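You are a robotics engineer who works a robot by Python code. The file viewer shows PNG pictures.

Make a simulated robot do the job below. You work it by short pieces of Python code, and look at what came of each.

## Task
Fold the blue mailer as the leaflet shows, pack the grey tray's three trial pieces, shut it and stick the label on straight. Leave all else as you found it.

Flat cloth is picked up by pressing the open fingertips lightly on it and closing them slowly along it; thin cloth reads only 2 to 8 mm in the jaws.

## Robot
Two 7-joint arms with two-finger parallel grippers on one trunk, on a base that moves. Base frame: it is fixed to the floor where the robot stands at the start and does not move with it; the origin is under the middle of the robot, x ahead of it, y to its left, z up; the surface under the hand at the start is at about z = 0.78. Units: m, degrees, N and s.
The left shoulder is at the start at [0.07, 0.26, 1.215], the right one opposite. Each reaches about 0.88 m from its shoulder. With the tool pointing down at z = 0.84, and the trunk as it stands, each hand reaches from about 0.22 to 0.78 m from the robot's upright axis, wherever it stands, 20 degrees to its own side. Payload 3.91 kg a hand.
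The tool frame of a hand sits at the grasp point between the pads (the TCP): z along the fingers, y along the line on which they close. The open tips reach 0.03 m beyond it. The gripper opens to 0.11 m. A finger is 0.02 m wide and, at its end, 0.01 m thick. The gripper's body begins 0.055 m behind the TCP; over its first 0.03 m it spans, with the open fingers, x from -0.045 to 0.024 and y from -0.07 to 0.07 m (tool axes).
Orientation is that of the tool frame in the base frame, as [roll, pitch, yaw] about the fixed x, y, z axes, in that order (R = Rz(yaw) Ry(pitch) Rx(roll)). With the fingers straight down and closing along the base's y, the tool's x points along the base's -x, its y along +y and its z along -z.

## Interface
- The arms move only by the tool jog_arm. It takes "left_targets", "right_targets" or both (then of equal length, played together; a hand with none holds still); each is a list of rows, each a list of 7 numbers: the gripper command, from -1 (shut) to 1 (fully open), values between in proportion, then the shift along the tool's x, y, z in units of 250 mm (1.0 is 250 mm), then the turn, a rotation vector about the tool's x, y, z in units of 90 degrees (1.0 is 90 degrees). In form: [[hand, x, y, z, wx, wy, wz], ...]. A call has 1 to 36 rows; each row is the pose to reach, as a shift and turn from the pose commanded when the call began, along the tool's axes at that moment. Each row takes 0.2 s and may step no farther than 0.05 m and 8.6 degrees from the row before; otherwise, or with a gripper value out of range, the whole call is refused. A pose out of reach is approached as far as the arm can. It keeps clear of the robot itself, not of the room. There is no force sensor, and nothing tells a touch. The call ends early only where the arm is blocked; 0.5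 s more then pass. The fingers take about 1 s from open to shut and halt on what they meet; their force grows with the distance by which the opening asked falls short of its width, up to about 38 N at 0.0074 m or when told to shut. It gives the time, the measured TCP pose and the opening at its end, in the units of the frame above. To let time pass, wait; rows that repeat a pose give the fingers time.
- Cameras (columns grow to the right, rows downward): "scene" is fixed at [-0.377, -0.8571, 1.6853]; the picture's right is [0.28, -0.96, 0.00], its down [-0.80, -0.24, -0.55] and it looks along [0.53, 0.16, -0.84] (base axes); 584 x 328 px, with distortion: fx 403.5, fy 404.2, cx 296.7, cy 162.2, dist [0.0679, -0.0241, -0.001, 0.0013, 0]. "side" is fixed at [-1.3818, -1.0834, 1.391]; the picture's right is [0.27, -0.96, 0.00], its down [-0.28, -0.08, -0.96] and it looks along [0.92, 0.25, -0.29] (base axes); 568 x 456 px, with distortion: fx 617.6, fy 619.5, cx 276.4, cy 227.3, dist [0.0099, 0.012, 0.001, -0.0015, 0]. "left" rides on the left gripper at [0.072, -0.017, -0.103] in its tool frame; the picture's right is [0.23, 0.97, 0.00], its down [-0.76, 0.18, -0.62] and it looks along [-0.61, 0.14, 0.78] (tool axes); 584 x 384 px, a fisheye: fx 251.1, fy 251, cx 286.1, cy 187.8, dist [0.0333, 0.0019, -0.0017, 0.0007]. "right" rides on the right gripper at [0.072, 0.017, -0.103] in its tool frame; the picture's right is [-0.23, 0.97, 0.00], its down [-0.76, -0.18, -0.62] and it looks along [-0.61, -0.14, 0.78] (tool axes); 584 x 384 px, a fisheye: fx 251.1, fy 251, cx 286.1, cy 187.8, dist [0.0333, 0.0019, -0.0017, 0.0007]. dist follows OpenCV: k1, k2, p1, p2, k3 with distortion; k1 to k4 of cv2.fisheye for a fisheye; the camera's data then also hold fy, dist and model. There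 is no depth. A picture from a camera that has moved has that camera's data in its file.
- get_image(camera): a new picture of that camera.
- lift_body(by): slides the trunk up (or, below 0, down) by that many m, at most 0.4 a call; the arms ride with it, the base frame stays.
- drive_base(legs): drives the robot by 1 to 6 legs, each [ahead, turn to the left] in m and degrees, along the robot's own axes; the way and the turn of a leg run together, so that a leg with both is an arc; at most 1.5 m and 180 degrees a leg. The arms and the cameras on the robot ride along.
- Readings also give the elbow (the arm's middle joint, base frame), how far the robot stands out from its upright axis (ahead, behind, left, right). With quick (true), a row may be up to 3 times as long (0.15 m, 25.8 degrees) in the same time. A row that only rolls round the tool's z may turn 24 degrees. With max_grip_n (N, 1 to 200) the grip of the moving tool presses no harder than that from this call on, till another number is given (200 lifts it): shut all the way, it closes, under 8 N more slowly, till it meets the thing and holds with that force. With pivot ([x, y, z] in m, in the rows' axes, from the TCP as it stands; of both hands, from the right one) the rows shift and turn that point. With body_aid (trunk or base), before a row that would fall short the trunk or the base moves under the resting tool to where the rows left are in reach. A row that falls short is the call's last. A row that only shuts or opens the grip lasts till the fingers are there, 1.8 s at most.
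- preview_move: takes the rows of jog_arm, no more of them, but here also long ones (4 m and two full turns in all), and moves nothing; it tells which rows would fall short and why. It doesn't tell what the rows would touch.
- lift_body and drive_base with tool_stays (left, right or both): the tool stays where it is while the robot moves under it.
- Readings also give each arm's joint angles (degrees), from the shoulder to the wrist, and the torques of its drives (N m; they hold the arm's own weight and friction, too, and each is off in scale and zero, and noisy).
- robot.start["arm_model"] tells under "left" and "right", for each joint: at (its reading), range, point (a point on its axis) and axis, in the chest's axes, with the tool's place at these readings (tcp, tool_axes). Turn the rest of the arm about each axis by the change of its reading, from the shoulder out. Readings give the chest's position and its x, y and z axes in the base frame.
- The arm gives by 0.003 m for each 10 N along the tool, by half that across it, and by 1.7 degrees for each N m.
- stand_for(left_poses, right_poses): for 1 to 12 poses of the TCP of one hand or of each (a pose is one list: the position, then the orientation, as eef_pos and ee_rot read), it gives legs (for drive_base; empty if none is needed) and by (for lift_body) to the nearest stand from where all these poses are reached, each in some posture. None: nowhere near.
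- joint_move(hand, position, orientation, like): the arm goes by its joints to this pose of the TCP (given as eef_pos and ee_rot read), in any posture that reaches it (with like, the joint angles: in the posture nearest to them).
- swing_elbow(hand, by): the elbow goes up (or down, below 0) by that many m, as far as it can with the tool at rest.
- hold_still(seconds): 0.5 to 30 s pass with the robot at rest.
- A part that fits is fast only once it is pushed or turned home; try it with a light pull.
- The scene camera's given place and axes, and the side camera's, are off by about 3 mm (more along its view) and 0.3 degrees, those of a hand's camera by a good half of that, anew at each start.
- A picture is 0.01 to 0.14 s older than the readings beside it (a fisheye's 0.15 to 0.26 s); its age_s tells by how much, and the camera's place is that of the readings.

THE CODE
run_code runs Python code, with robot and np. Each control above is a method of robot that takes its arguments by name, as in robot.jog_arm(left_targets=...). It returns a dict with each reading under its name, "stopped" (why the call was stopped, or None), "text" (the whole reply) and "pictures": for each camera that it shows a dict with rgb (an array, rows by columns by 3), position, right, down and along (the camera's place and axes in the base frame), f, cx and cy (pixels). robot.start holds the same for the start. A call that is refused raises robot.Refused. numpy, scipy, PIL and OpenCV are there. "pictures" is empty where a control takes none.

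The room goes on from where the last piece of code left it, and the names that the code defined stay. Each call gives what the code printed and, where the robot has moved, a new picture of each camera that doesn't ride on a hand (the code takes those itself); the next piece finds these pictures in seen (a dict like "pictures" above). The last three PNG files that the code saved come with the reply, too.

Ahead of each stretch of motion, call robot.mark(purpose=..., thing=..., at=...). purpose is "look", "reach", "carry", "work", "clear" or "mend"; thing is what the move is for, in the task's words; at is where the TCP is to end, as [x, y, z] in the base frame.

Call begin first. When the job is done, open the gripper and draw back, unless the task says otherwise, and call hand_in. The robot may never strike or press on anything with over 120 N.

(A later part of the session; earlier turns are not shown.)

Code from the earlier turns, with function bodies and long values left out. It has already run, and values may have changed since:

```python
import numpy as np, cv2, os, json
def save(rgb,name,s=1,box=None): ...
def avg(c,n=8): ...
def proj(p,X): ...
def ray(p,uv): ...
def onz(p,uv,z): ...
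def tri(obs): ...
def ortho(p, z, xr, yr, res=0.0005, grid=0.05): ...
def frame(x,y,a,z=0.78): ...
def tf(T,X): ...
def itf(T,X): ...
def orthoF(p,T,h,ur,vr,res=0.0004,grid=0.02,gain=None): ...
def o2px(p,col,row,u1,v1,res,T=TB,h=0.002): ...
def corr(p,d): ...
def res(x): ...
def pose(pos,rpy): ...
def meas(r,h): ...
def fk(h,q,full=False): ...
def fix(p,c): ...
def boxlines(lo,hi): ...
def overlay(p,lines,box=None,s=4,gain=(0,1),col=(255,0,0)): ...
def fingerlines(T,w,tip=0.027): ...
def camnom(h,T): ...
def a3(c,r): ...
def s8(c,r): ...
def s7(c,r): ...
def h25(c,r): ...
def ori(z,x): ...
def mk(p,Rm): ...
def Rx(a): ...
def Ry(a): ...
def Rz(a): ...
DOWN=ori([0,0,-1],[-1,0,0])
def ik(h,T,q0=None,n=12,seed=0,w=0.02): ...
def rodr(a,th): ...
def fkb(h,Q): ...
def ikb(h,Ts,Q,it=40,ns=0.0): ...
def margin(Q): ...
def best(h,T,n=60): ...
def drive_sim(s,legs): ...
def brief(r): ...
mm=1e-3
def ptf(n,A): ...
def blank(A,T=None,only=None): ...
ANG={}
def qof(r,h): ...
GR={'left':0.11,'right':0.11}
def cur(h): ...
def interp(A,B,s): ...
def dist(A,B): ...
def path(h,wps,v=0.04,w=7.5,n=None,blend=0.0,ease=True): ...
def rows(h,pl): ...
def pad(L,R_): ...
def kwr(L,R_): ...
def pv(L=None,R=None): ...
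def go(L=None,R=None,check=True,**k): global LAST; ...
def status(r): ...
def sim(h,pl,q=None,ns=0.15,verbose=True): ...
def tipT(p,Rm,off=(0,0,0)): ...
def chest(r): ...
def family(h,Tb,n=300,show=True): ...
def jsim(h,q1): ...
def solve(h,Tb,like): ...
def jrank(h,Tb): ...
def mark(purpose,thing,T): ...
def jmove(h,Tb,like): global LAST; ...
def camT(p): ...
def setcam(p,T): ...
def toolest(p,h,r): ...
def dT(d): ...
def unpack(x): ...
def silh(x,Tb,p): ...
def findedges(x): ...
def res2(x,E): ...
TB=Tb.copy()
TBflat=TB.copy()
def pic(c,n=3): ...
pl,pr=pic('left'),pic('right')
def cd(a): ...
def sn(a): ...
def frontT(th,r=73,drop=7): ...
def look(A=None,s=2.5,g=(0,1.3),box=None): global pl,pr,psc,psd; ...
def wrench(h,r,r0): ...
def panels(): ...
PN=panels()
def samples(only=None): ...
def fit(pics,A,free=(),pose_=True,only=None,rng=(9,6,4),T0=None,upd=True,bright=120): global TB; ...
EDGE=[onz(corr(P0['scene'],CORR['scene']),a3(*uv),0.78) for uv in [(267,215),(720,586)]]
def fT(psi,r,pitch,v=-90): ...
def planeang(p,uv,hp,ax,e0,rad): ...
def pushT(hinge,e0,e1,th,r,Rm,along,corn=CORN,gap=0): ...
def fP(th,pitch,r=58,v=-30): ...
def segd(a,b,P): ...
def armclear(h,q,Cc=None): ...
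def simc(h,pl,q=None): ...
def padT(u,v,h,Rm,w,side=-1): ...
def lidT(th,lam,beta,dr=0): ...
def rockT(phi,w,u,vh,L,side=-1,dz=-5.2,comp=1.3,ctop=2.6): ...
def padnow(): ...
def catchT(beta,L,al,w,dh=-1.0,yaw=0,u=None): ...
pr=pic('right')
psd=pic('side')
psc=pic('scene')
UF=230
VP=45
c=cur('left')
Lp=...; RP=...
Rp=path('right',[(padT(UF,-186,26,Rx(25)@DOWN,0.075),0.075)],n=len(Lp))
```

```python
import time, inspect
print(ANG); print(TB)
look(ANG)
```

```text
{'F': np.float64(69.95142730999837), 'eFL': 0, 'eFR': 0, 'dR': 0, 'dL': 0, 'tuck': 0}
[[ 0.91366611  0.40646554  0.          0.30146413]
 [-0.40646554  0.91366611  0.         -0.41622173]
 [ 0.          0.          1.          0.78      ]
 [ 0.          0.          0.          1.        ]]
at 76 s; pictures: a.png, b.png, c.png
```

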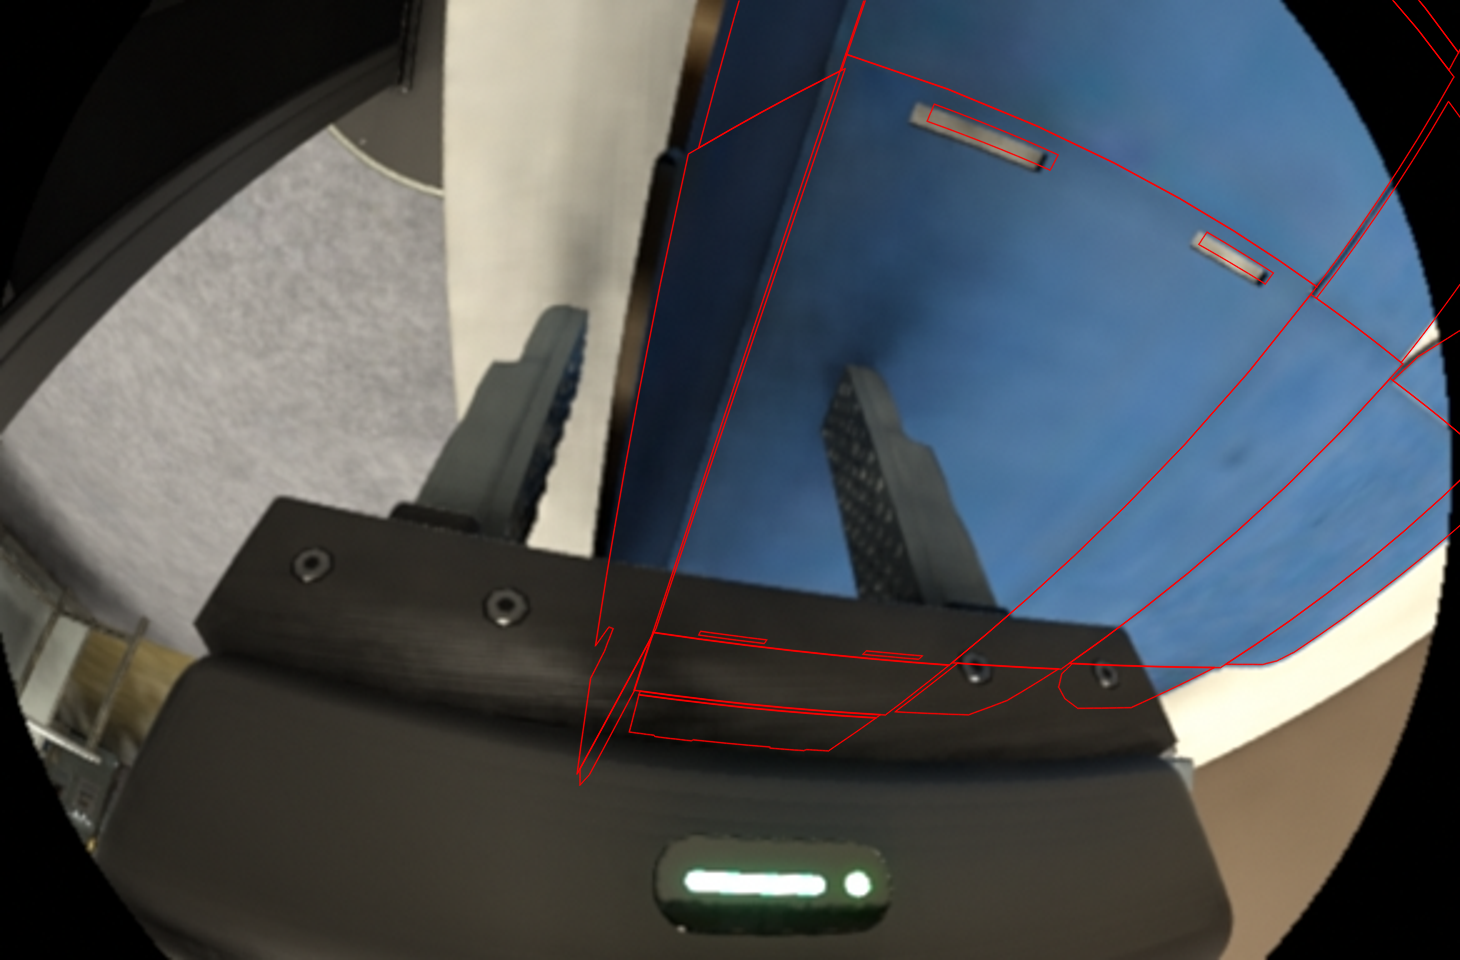

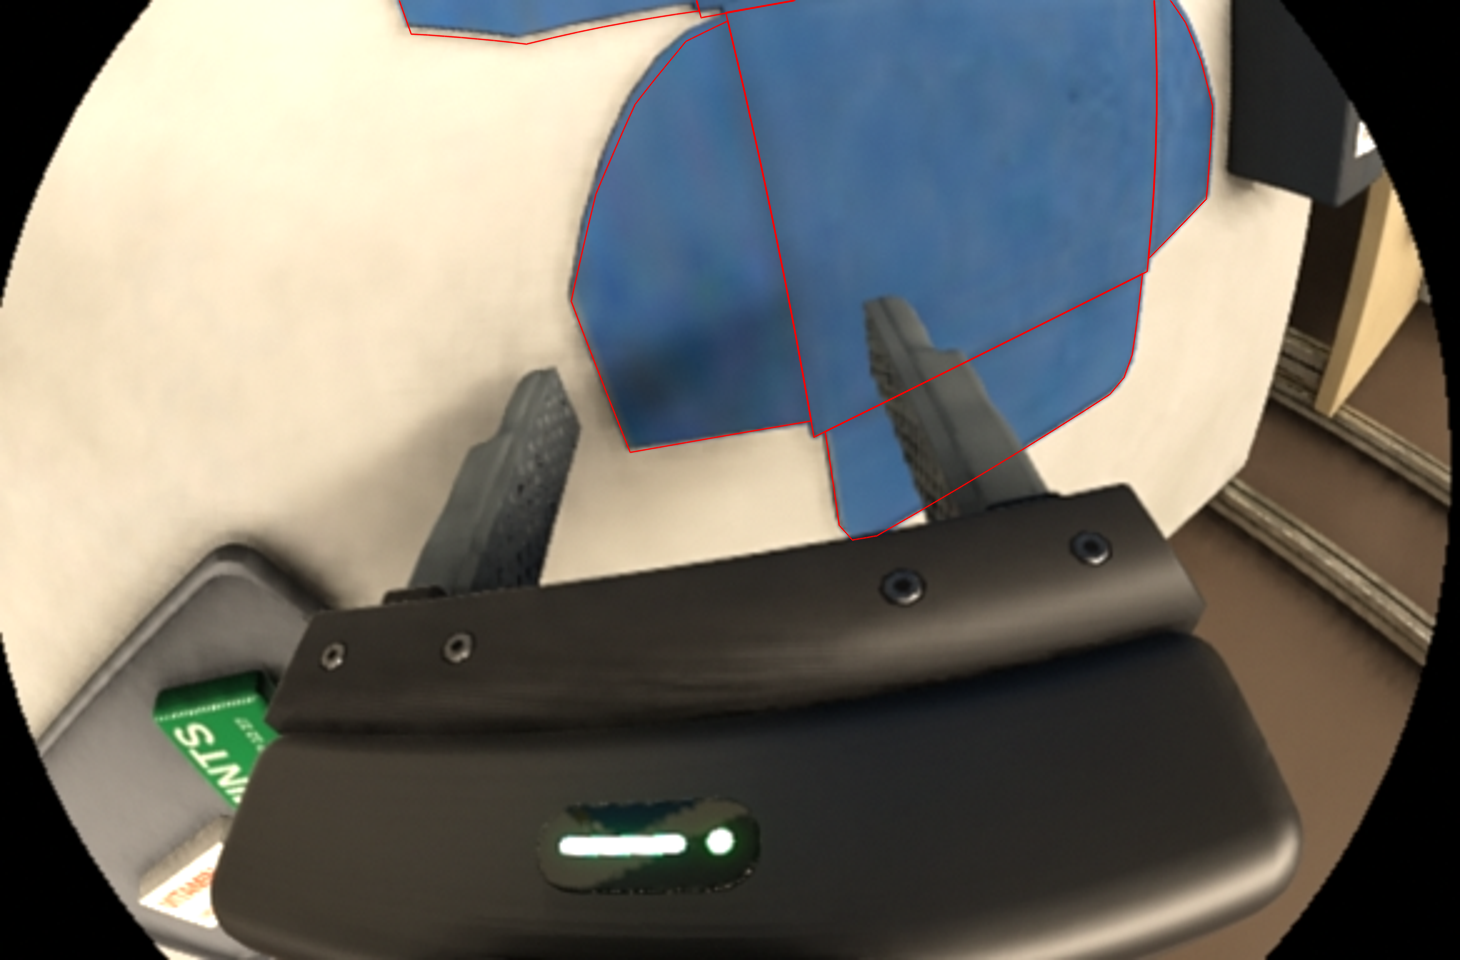

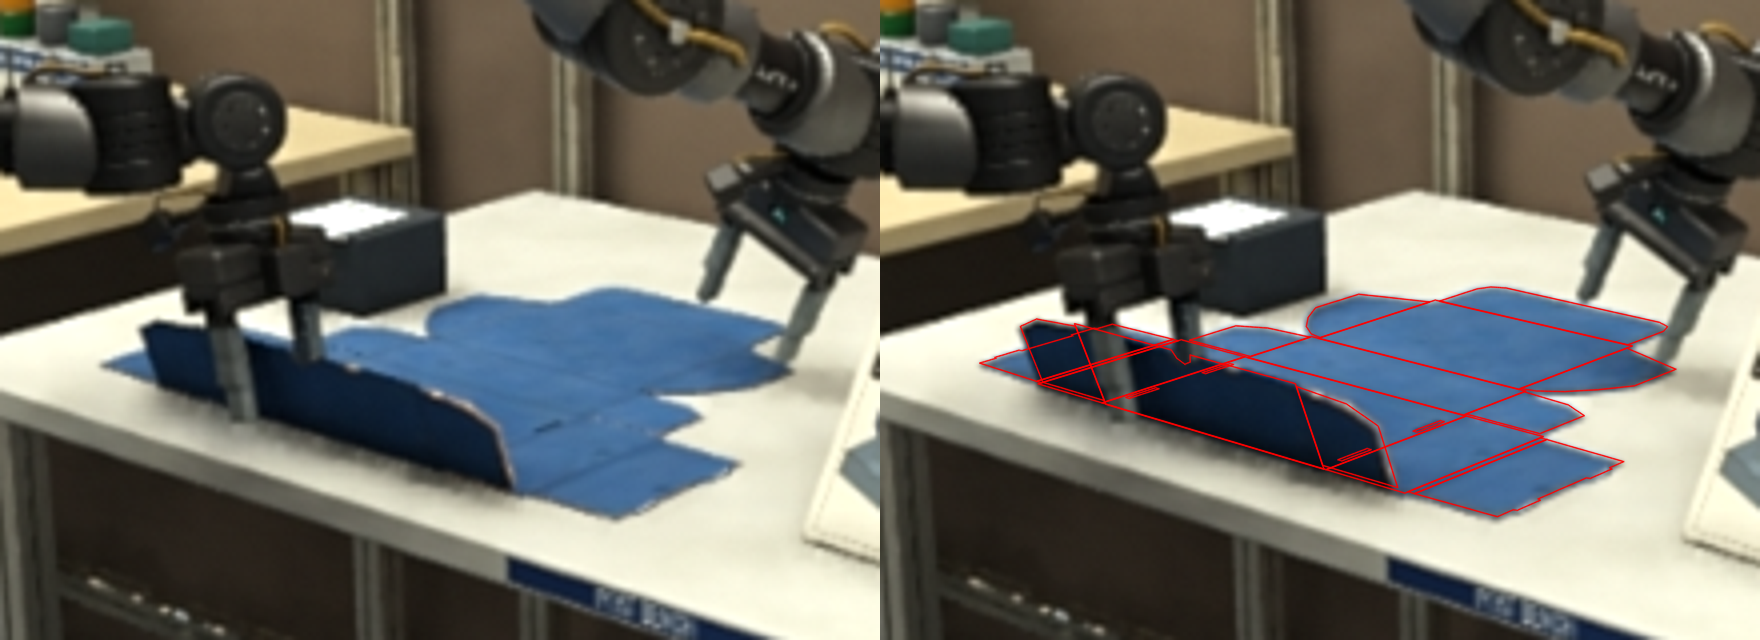

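```python
fit([pl,pr,psd,psc],ANG,('F',),upd=False)
fit([pl],ANG,('F',),upd=False)
fit([pr],ANG,(),upd=False)
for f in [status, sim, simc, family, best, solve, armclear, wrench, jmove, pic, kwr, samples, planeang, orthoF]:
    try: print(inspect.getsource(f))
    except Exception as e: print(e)
for n in PN: print(n,PN[n][0],(np.array(PN[n][1])*1000).round(1)[:,:2].tolist(),PN[n][2],PN[n][3])
```

```text
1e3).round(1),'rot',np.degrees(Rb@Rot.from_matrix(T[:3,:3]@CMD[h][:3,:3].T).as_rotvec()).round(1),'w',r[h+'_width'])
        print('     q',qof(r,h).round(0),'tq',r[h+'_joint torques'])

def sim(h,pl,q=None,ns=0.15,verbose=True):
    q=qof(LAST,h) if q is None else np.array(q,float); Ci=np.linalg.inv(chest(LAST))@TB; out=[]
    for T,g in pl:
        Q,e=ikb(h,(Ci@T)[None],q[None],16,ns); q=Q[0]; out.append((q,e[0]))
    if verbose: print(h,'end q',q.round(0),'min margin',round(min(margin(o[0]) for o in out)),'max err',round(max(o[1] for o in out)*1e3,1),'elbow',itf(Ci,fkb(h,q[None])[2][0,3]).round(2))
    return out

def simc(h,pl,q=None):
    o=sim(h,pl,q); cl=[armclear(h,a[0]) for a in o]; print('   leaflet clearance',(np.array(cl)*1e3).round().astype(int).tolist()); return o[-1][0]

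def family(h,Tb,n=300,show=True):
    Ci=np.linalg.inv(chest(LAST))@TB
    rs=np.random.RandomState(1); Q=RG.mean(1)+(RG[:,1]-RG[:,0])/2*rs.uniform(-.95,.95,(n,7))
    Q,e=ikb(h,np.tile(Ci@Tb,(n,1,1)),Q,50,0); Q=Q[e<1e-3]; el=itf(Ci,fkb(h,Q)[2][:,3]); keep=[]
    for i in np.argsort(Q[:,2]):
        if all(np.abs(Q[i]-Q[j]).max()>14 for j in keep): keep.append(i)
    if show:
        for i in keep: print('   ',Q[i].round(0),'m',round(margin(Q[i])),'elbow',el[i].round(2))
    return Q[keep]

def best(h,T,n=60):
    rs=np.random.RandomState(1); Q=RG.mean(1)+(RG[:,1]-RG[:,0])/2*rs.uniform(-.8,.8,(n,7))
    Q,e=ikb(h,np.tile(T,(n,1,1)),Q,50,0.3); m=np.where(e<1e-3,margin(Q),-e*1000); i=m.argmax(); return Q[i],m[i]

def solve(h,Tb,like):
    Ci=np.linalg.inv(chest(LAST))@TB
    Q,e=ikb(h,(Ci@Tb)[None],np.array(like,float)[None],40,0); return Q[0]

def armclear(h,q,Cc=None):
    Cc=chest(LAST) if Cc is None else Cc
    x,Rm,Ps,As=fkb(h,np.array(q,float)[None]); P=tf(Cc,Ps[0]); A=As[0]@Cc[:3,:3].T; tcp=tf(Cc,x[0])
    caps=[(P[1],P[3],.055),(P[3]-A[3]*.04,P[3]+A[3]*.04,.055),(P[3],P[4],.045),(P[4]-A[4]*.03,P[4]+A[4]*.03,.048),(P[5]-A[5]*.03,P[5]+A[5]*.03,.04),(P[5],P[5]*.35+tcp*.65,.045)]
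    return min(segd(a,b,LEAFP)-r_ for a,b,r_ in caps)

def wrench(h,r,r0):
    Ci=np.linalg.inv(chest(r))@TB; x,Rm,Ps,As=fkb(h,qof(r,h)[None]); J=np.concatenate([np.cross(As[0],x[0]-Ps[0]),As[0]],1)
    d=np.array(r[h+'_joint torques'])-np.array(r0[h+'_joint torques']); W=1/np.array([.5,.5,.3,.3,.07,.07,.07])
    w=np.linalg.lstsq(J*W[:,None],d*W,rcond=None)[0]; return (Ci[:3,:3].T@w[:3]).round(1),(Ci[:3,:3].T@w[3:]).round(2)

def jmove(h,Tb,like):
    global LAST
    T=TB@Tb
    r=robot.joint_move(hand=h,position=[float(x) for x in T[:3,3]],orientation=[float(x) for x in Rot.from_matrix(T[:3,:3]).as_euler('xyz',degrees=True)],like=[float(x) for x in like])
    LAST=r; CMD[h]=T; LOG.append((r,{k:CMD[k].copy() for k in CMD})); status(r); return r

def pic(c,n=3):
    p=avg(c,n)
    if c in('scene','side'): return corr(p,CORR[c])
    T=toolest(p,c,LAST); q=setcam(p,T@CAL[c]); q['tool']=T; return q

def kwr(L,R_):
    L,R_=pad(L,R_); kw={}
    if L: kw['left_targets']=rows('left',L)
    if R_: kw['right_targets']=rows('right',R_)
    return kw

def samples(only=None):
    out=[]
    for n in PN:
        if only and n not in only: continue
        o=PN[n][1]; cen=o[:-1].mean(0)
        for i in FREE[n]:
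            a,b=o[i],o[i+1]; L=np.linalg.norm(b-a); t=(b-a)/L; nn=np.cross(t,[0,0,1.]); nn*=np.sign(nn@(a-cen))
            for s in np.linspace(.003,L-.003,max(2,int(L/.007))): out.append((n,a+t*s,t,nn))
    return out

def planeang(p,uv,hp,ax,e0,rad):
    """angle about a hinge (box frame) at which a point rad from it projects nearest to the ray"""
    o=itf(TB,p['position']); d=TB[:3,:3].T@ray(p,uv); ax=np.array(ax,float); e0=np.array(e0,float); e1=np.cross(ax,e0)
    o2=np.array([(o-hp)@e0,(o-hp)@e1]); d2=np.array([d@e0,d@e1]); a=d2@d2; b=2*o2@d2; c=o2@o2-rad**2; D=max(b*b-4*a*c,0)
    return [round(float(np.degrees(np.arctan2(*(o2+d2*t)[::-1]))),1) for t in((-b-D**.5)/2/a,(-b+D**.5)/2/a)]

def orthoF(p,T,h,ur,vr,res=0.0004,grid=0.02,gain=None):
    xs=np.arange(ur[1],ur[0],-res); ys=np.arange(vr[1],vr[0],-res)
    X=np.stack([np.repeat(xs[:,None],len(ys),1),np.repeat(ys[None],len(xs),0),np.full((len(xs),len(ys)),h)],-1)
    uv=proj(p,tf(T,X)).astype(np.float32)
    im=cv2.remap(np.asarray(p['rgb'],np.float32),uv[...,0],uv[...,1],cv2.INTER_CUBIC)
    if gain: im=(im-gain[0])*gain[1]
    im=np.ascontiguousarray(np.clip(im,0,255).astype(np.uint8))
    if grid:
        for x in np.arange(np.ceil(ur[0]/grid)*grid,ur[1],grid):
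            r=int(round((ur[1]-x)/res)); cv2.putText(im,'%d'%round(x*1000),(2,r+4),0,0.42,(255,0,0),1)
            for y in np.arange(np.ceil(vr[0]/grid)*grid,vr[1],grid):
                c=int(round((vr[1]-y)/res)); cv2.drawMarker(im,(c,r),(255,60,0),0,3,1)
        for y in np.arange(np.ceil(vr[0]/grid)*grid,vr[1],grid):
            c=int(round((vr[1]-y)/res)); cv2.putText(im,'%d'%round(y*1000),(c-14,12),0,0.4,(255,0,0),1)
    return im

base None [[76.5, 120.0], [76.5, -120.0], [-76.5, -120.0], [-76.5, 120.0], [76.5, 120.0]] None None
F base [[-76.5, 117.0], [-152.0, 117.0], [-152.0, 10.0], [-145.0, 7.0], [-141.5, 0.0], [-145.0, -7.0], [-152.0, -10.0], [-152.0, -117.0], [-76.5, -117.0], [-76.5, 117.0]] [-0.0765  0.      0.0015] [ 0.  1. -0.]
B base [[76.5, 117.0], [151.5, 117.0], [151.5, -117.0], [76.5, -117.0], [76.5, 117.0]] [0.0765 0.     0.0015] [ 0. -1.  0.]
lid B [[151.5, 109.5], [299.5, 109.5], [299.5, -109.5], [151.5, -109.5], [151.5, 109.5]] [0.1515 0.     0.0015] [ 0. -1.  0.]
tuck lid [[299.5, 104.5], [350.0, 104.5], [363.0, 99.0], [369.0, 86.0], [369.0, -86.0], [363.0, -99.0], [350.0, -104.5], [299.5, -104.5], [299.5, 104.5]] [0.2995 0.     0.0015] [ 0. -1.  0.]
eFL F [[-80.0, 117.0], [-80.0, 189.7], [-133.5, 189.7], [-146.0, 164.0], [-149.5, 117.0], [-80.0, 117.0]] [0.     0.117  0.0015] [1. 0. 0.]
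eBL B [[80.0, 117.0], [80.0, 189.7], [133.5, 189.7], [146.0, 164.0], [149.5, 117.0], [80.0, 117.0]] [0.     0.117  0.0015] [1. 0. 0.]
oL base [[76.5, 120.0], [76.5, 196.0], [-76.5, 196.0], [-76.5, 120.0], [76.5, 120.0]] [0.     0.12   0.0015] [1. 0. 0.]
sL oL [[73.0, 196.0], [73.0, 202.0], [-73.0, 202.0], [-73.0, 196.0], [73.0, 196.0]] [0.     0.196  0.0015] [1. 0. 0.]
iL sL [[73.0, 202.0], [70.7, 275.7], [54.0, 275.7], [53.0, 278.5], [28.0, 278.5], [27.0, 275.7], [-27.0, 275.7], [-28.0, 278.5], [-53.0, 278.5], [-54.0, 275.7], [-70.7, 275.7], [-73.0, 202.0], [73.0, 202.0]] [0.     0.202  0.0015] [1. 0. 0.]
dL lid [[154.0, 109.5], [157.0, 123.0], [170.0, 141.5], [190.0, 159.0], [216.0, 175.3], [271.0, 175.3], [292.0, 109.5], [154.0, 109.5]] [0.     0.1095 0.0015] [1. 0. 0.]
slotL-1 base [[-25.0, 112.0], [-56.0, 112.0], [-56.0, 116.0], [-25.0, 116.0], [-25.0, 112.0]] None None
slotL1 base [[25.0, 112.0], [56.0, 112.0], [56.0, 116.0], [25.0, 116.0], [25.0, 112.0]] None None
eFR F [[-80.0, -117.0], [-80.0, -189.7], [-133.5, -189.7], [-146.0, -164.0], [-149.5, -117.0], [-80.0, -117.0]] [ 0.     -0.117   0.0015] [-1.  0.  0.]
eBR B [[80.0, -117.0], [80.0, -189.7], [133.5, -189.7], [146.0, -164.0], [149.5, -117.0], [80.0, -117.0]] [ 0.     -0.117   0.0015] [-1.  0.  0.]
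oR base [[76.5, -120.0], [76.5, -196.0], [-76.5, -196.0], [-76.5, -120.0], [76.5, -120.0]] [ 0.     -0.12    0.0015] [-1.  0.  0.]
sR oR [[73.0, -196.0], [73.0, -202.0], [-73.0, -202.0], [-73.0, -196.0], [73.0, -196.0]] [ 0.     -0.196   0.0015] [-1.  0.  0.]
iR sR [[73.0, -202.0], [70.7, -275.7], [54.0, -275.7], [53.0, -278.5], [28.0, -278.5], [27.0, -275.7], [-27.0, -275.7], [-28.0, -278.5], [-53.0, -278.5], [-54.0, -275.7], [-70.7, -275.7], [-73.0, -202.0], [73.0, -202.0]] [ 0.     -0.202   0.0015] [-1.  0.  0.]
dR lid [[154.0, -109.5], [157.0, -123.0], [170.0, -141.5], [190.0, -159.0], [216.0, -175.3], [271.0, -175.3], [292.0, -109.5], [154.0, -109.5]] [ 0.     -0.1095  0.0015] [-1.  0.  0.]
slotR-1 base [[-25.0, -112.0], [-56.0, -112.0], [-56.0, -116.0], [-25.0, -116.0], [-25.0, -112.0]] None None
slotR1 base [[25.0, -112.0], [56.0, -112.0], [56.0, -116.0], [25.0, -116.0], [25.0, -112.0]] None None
at 76 s; pictures: none, as the robot has not moved
```

```python
_=fit([pl,pr,psd,psc],ANG,('F',),upd=False)
_=fit([pl],ANG,('F',),upd=False)
_=fit([pr],ANG,(),upd=False)
_=fit([psd,psc],ANG,('F',),upd=False)
save(orthoF(pl,TB,0.0025,(-0.1,0.16),(0.0,0.22),res=0.00025),'a.png')
save(overlay(psc,blank(ANG),None,2.5),'b.png')
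```

```text
fit n [33, 71, 119, 72] shift [-0.9  0.2 -0.2] [0.3 0.3 0.1] {'F': (np.float64(69.3), np.float64(1.0))} med res 0.4
fit n [32] shift [ 5.6 -2.8 -0.3] [1.  4.  0.7] {'F': (np.float64(70.0), np.float64(20.0))} med res 0.05
fit n [71] shift [-0.3  1.3 -0.4] [0.3 0.4 0.1] {} med res 0.85
fit n [121, 72] shift [-1.6 -0.7 -0.1] [0.4 0.4 0.1] {'F': (np.float64(70.5), np.float64(1.3))} med res 0.2
at 76 s; pictures: a.png, b.png
```

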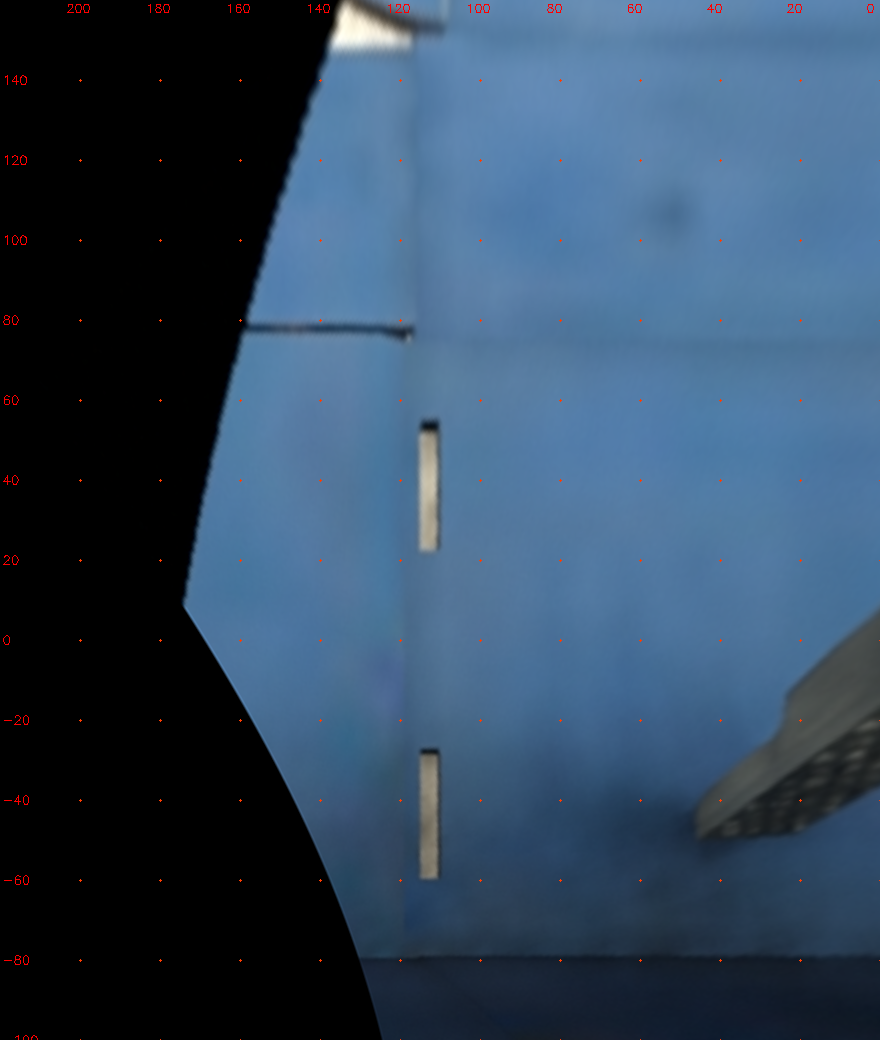

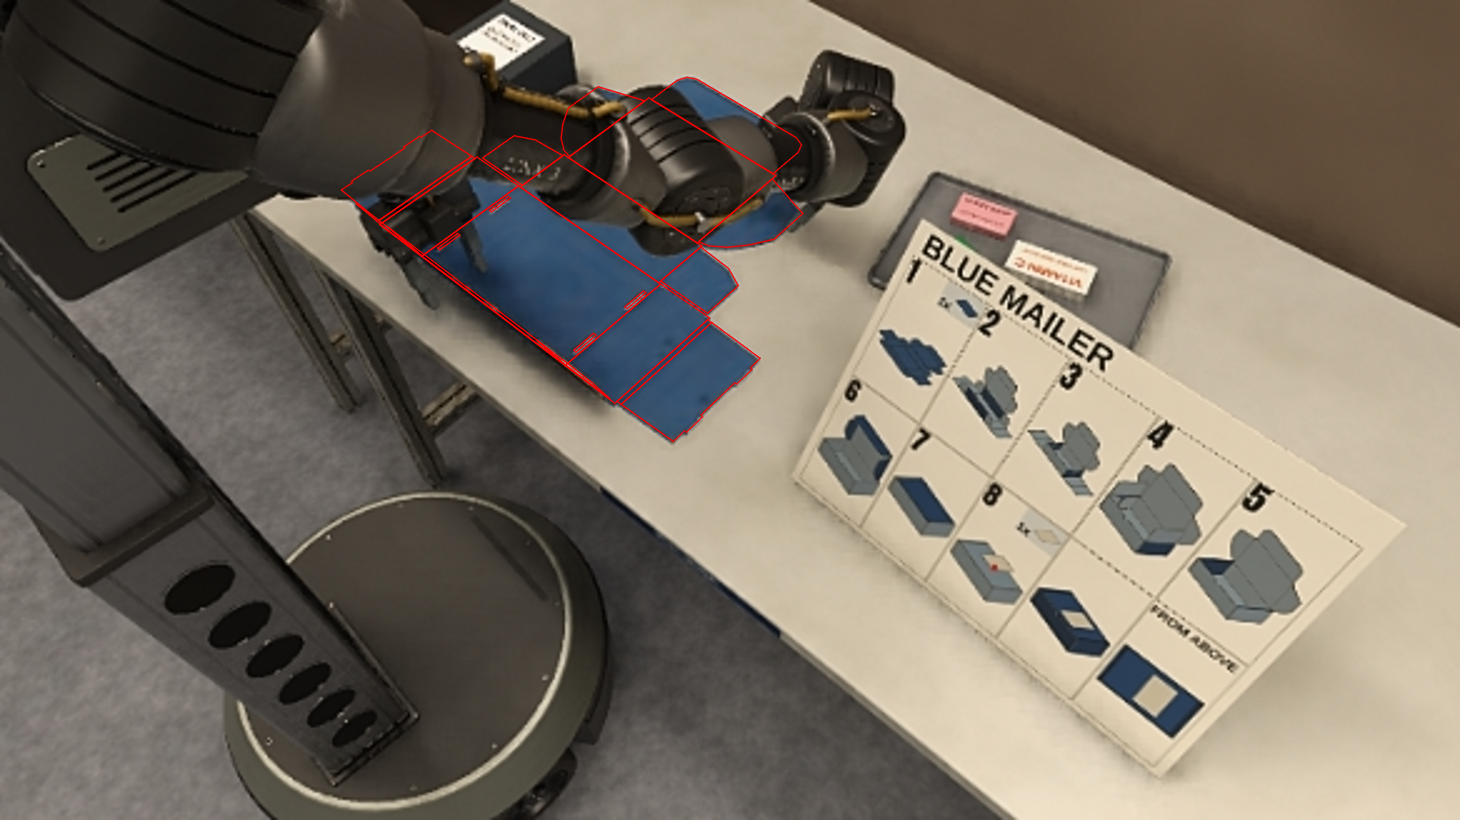

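```python
TB=TB@mk([-0.0020,-0.0006,0],Rz(-0.1))
print(cur('left')[:3,3],GR)
P1=tipT([-92.5,VP,6],RP); P2=tipT([-78.8,VP,4.8],RP); P3=tipT([-76.5,VP,4.2],RP)
L=path('left',[(P1,0.036,0.01)],n=3,ease=False)
L+= [(interp(P1,P2,s),0.036-0.028*s) for s in (0.25,0.5,0.75,1.0)]
L+= [(P3,0.003),(P3,0.0),(P3,0.0)]
mark('reach','mailer front wall',P3)
r=go(L,None)
look(dict(ANG,F=90))
```

```text
[-0.08408855  0.05066276  0.04354423] {'left': np.float64(0.06), 'right': np.float64(0.075)}
preview: every row is in reach
t 78.9 stopped None chest z 1.3898
  !! ["left joints allow a turn about the tool's z of: [190.0, -140.0]"]
  left cmd [-76.5  50.2  33.7] err [-0.2 -0.5  1.2] fk [-0.3 -1.2  0.6] rot [-0.  -0.2  0. ] w 0.0026
     q [-14.   0. -36. 105.  13. -87. -63.] tq [1.67, -4.44, -0.83, 7.11, -0.14, 0.01, 0.02]
  right cmd [ 232.3 -163.7   69. ] err [-0.3 -0.3  1.2] fk [ 0.7 -1.   0.6] rot [-0.2 -0.  -0.1] w 0.0743
     q [ 41.  -2.  12.  32. -53. -71.  37.] tq [21.27, -0.4, 1.05, 5.15, -0.2, 0.04, -0.09]
at 79 s; pictures: scene, side, a.png, b.png, c.png
```

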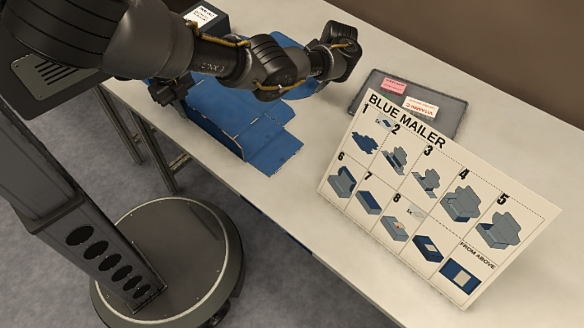

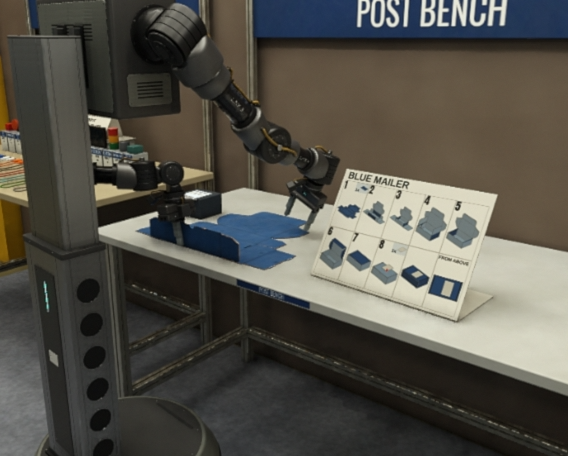

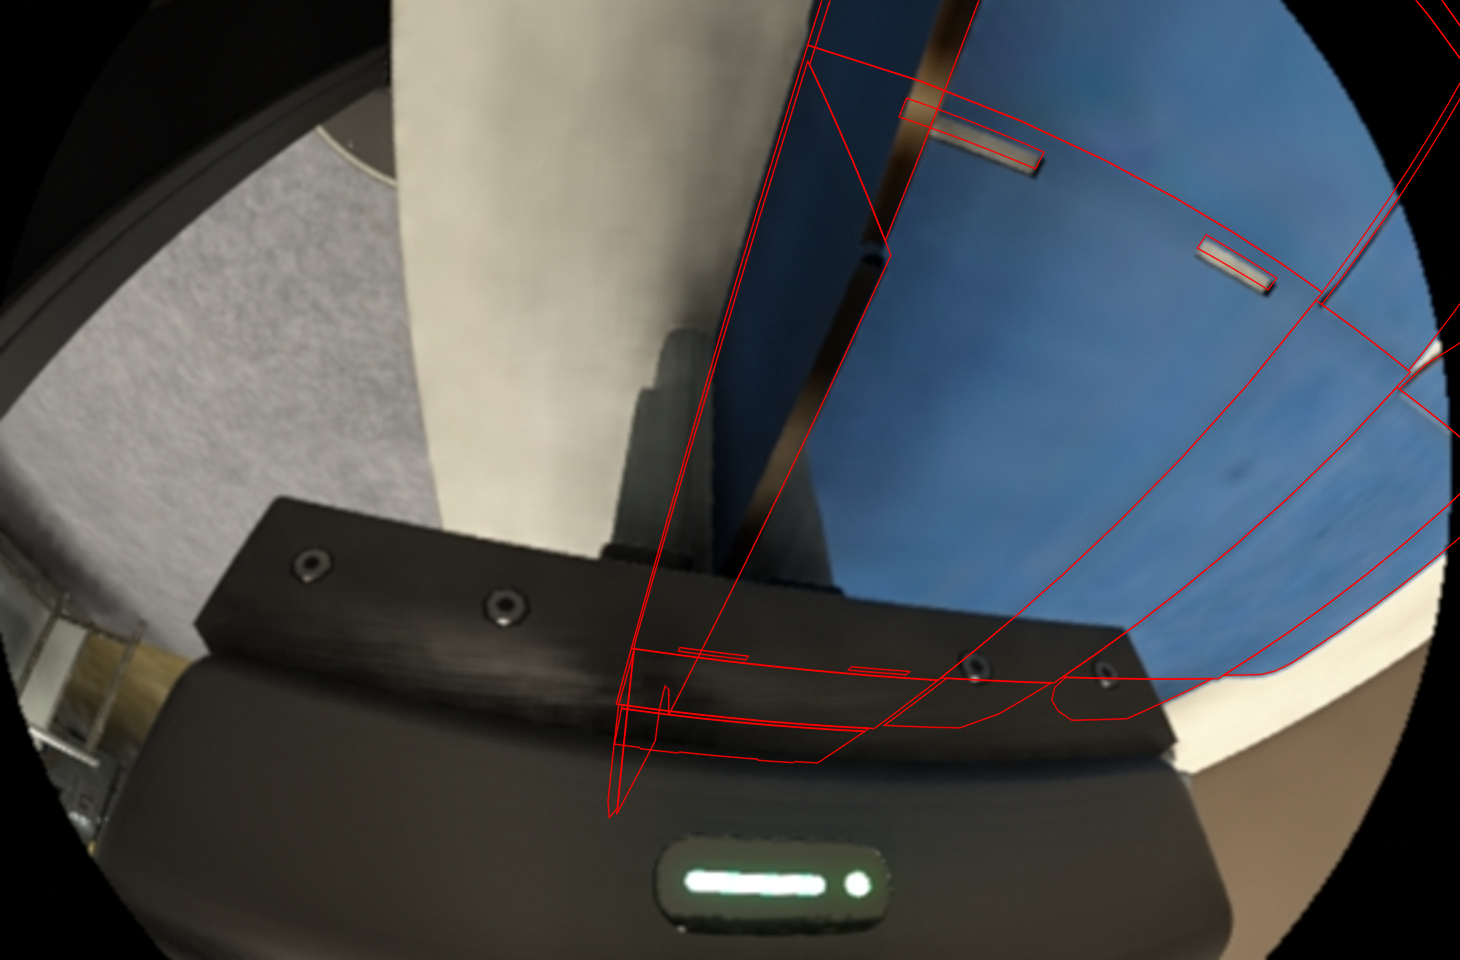

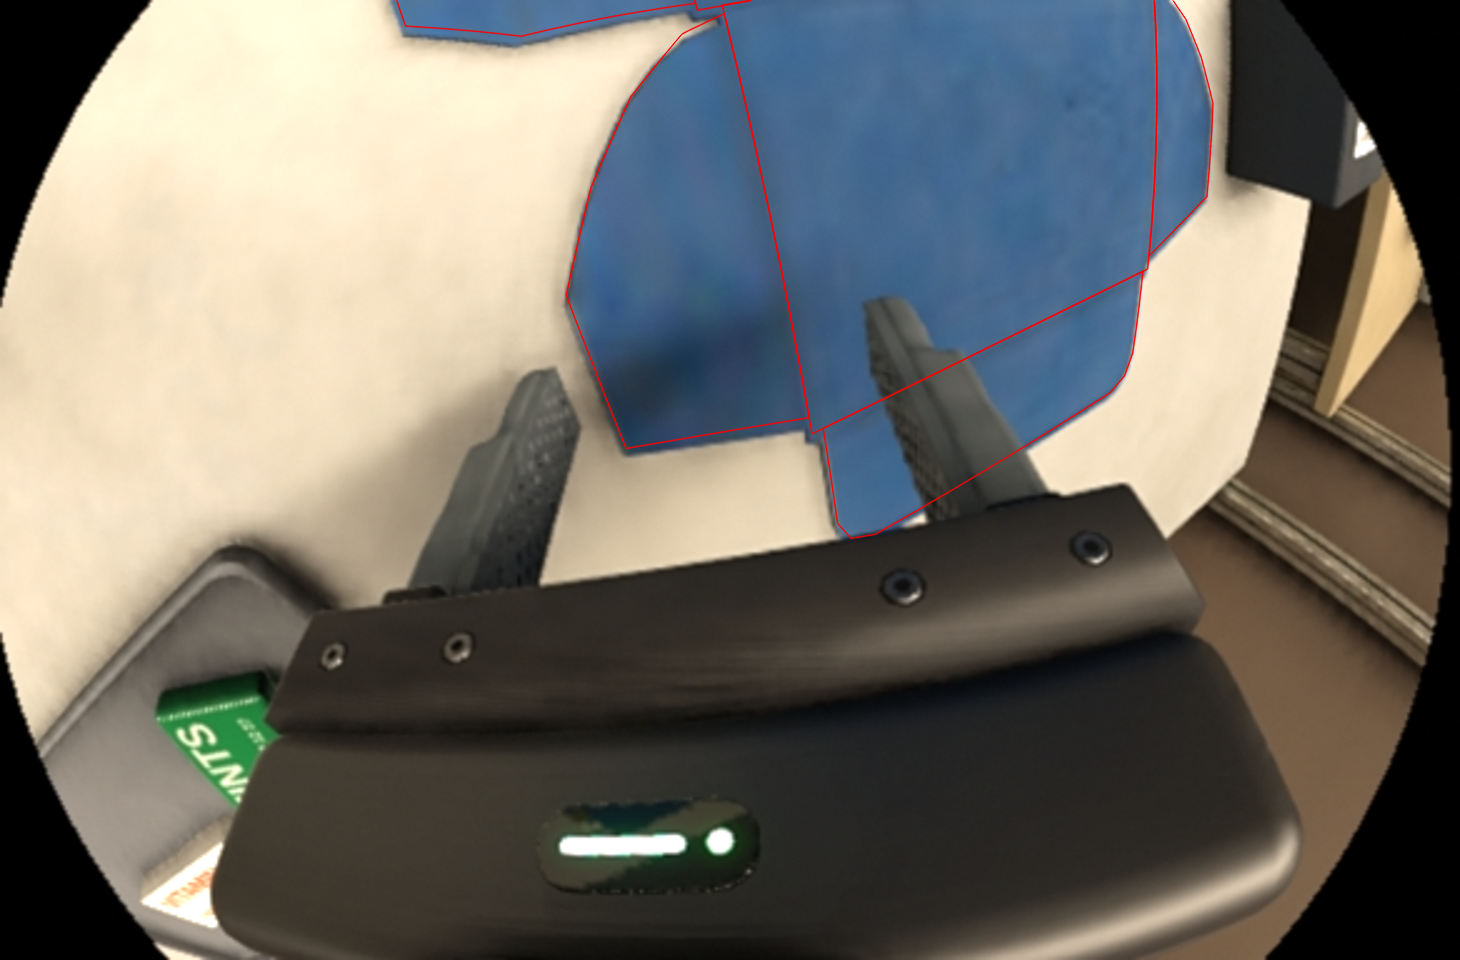

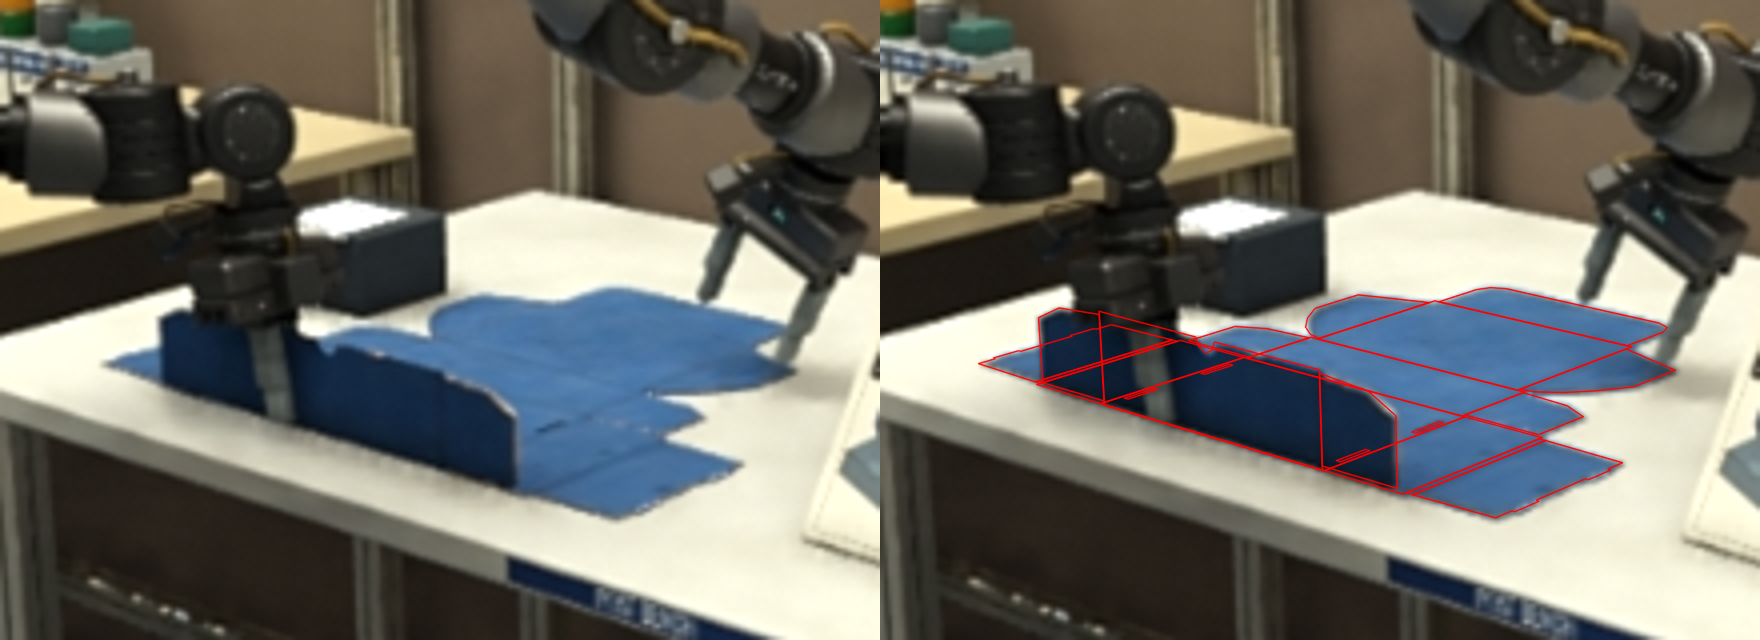

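```python
ANG['F']=90
_=fit([pr,psd,psc],ANG,(),upd=True)
print('left in new frame',(cur('left')[:3,3]*1e3).round(1))
GL=cur('left').copy()   # left grip in the box frame
def about(p,Rm):
    p=np.array(p,float)*mm; return mk(p-Rm@p,Rm)
ROLL=about([0,194,0.5],Rx(-10))
L=path('left',[(ROLL@GL,0.0,0.012)],n=6)
pv(L,None); sim('left',L)
for al in (45,52):
  for lean in (0,-15,15):
    Rm=Rx(al)@Ry(lean)@DOWN
    print('al',al,'lean',lean)
    R_=path('right',[(padT(230,-180,12,Rm,0.08),0.08),(padT(230,-138,12,Rm,0.06),0.06)],n=8)
    simc('right',R_)
# tilt of the left hand outward with the wall
for t in (10,20,30):
    T=about([-76.5,0,1.5],Ry(-t))@GL
    L=path('left',[(T,0.0)]); pv(L,None); sim('left',L)
```

```text
fit n [70, 135, 80] shift [ 3.  -0.8 -0.2] [0.2 0.2 0.1] {} med res 0.31
left in new frame [-79.7  50.7  33.7]
preview: left hand would fall short: row 4, 5, 6 (row 4: the arm would meet the robot's body; short by 0.004 m and 2.0 degrees; another posture of the arm reaches the last pose; with body_aid the robot looks for a place from which the rows are in reach)
left end q [-24. -17. -12. 111.   7. -87. -87.] min margin 6 max err 0.0 elbow [-0.38  0.18  0.27]
al 45 lean 0
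right end q [ 45.  -5.  44.  18. -22. -76. -11.] min margin 14 max err 0.0 elbow [-0.03 -0.25  0.36]
   leaflet clearance [63, 52, 43, 37, 35, 40, 59, 69]
al 45 lean -15
right end q [ 33.  -2.  24.  34. -60. -51.  34.] min margin 21 max err 0.0 elbow [-0.08 -0.26  0.31]
   leaflet clearance [61, 44, 31, 19, 8, -1, 20, 32]
al 45 lean 15
right end q [ 44. -11.  42.  31.   0. -98. -27.] min margin 12 max err 114.5 elbow [-0.03 -0.21  0.36]
   leaflet clearance [67, 67, 77, 88, 81, 74, 91, 100]
al 52 lean 0
right end q [ 51.   1.  56.   2.   0. -70. -35.] min margin 0 max err 151.9 elbow [-0.01 -0.3   0.39]
   leaflet clearance [62, 48, 37, 33, 34, 12, 57, 47]
al 52 lean -15
right end q [ 37.  -1.  38.  21. -57. -55.  20.] min margin 17 max err 0.0 elbow [-0.06 -0.27  0.32]
   leaflet clearance [59, 39, 24, 10, -1, -11, 6, 19]
al 52 lean 15
right end q [  44.  -11.   48.   31.    0. -101.  -31.] min margin 11 max err 83.2 elbow [-0.03 -0.21  0.36]
   leaflet clearance [65, 62, 74, 75, 66, 57, 71, 82]
preview: every row is in reach
left end q [ -9.  11. -55. 107.  22. -78. -51.] min margin 28 max err 0.0 elbow [-0.29  0.34  0.24]
preview: every row is in reach
left end q [  5.  18. -85. 105.  49. -72. -49.] min margin 26 max err 0.0 elbow [-0.21  0.37  0.24]
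preview: every row is in reach
left end q [  3.  15. -92. 101.  70. -60. -64.] min margin 14 max err 0.0 elbow [-0.23  0.35  0.24]
at 79 s; pictures: scene, side
```

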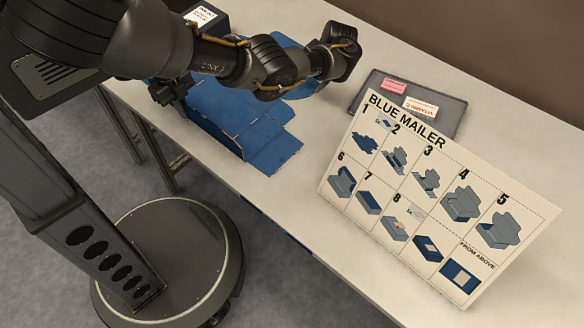

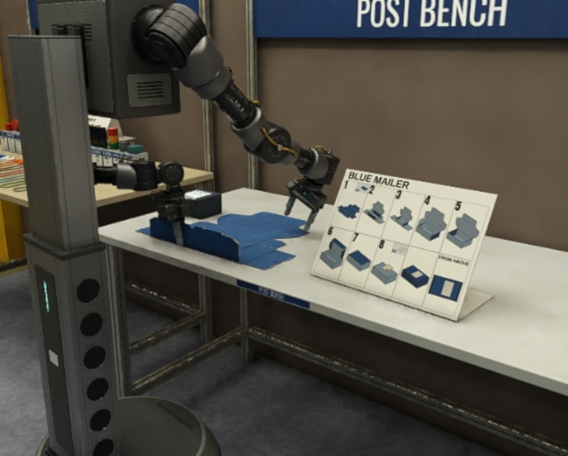

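```python
TB=TB@mk([-0.001,0,0],np.eye(3)); GL=cur('left').copy(); UF=222
TILT=lambda t:about([-76.5,0,2.7],Ry(-t))
RA=Rx(46)@DOWN
for t in (12,16,20):
    L=path('left',[(ROLL@TILT(t)@GL,0.0,0.008)],n=7)
    R_=path('right',[(padT(UF,-182,14,RA,0.08),0.08)],n=7)
    pv(L,R_); sim('left',L)
q=simc('right',R_)
R2=path('right',[(padT(UF,-182,14,RA,0.08),0.08),(padT(UF,-138,10.5,RA,0.06),0.06),(tipT([UF,-123,54],RA),0.0)],n=12); pv(None,R2); simc('right',R2)
```

```text
preview: every row is in reach
left end q [-25.  -1. -25. 114.  -3. -71. -60.] min margin 21 max err 0.0 elbow [-0.39  0.28  0.26]
preview: every row is in reach
left end q [-23.   7. -37. 114.   8. -66. -57.] min margin 23 max err 0.0 elbow [-0.37  0.33  0.25]
preview: every row is in reach
left end q [-19.  13. -48. 114.  21. -61. -58.] min margin 24 max err 0.0 elbow [-0.35  0.35  0.25]
right end q [ 44.  -1.  45.  17. -36. -78.  -0.] min margin 14 max err 0.0 elbow [-0.03 -0.28  0.35]
   leaflet clearance [63, 51, 41, 33, 27, 24, 23]
preview: every row is in reach
right end q [ 42.  -4.  44.  24. -44. -79.  10.] min margin 14 max err 0.0 elbow [-0.04 -0.25  0.34]
   leaflet clearance [62, 49, 38, 30, 25, 26, 45, 57, 54, 50, 46, 43]
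at 79 s; pictures: scene, side
```

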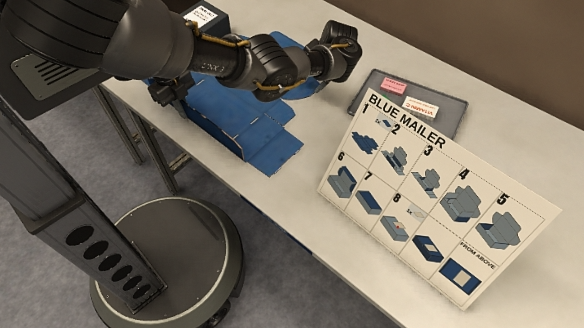

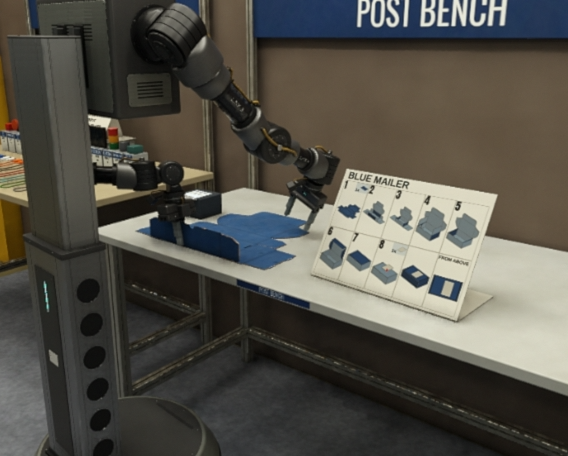

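```python
L=path('left',[(ROLL@TILT(17)@GL,0.0,0.008)],n=7)
R_=path('right',[(padT(UF,-182,15,Rx(37)@DOWN,0.078),0.078)],n=7)
simc('right',R_)
mark('work','mailer: tip the blank to get under the lid',L[-1][0])
r=go(L,R_)
def look2(A,T,s=2.5,g=(0,1.3),box=(110,140,330,300)):
    global pl,pr,psd,psc
    pl,pr,psd,psc=pic('left'),pic('right'),pic('side'),pic('scene'); B=blank(A,T)
    save(overlay(pl,B,None,s),'a.png'); save(overlay(pr,B,None,s,g),'b.png')
    save(np.hstack([overlay(psd,[],box,4,g),overlay(psd,B,box,4,g)]),'c.png')
look2(dict(ANG,F=73),TB@ROLL)
```

```text
right end q [ 43.   1.  26.  20. -51. -69.  24.] min margin 18 max err 0.0 elbow [-0.03 -0.28  0.35]
   leaflet clearance [66, 58, 52, 45, 40, 35, 33]
preview: every row is in reach
t 80.7 stopped None chest z 1.3893
  !! ["left joints allow a turn about the tool's z of: [250.0, -30.0]", "right joints allow a turn about the tool's z of: [250.0, -200.0]"]
  left cmd [-87.7  58.3  56.1] err [-0.  -0.4 -0.5] fk [ 0.5 -0.2 -0.2] rot [ 0.4  0.  -0.2] w 0.0026
     q [-24.   5. -36. 114.  14. -65. -65.] tq [-0.61, -2.64, -1.74, 7.73, -0.33, 0.39, 0.06]
  right cmd [ 222.  -168.9   62.4] err [0.2 0.5 0.1] fk [ 1.1 -0.4  0.7] rot [-0.3 -0.1 -0.1] w 0.0783
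     q [ 45.   2.  22.  17. -53. -65.  26.] tq [21.43, 0.59, 1.32, 4.49, -0.67, 0.04, -0.06]
at 81 s; pictures: scene, side, a.png, b.png, c.png
```

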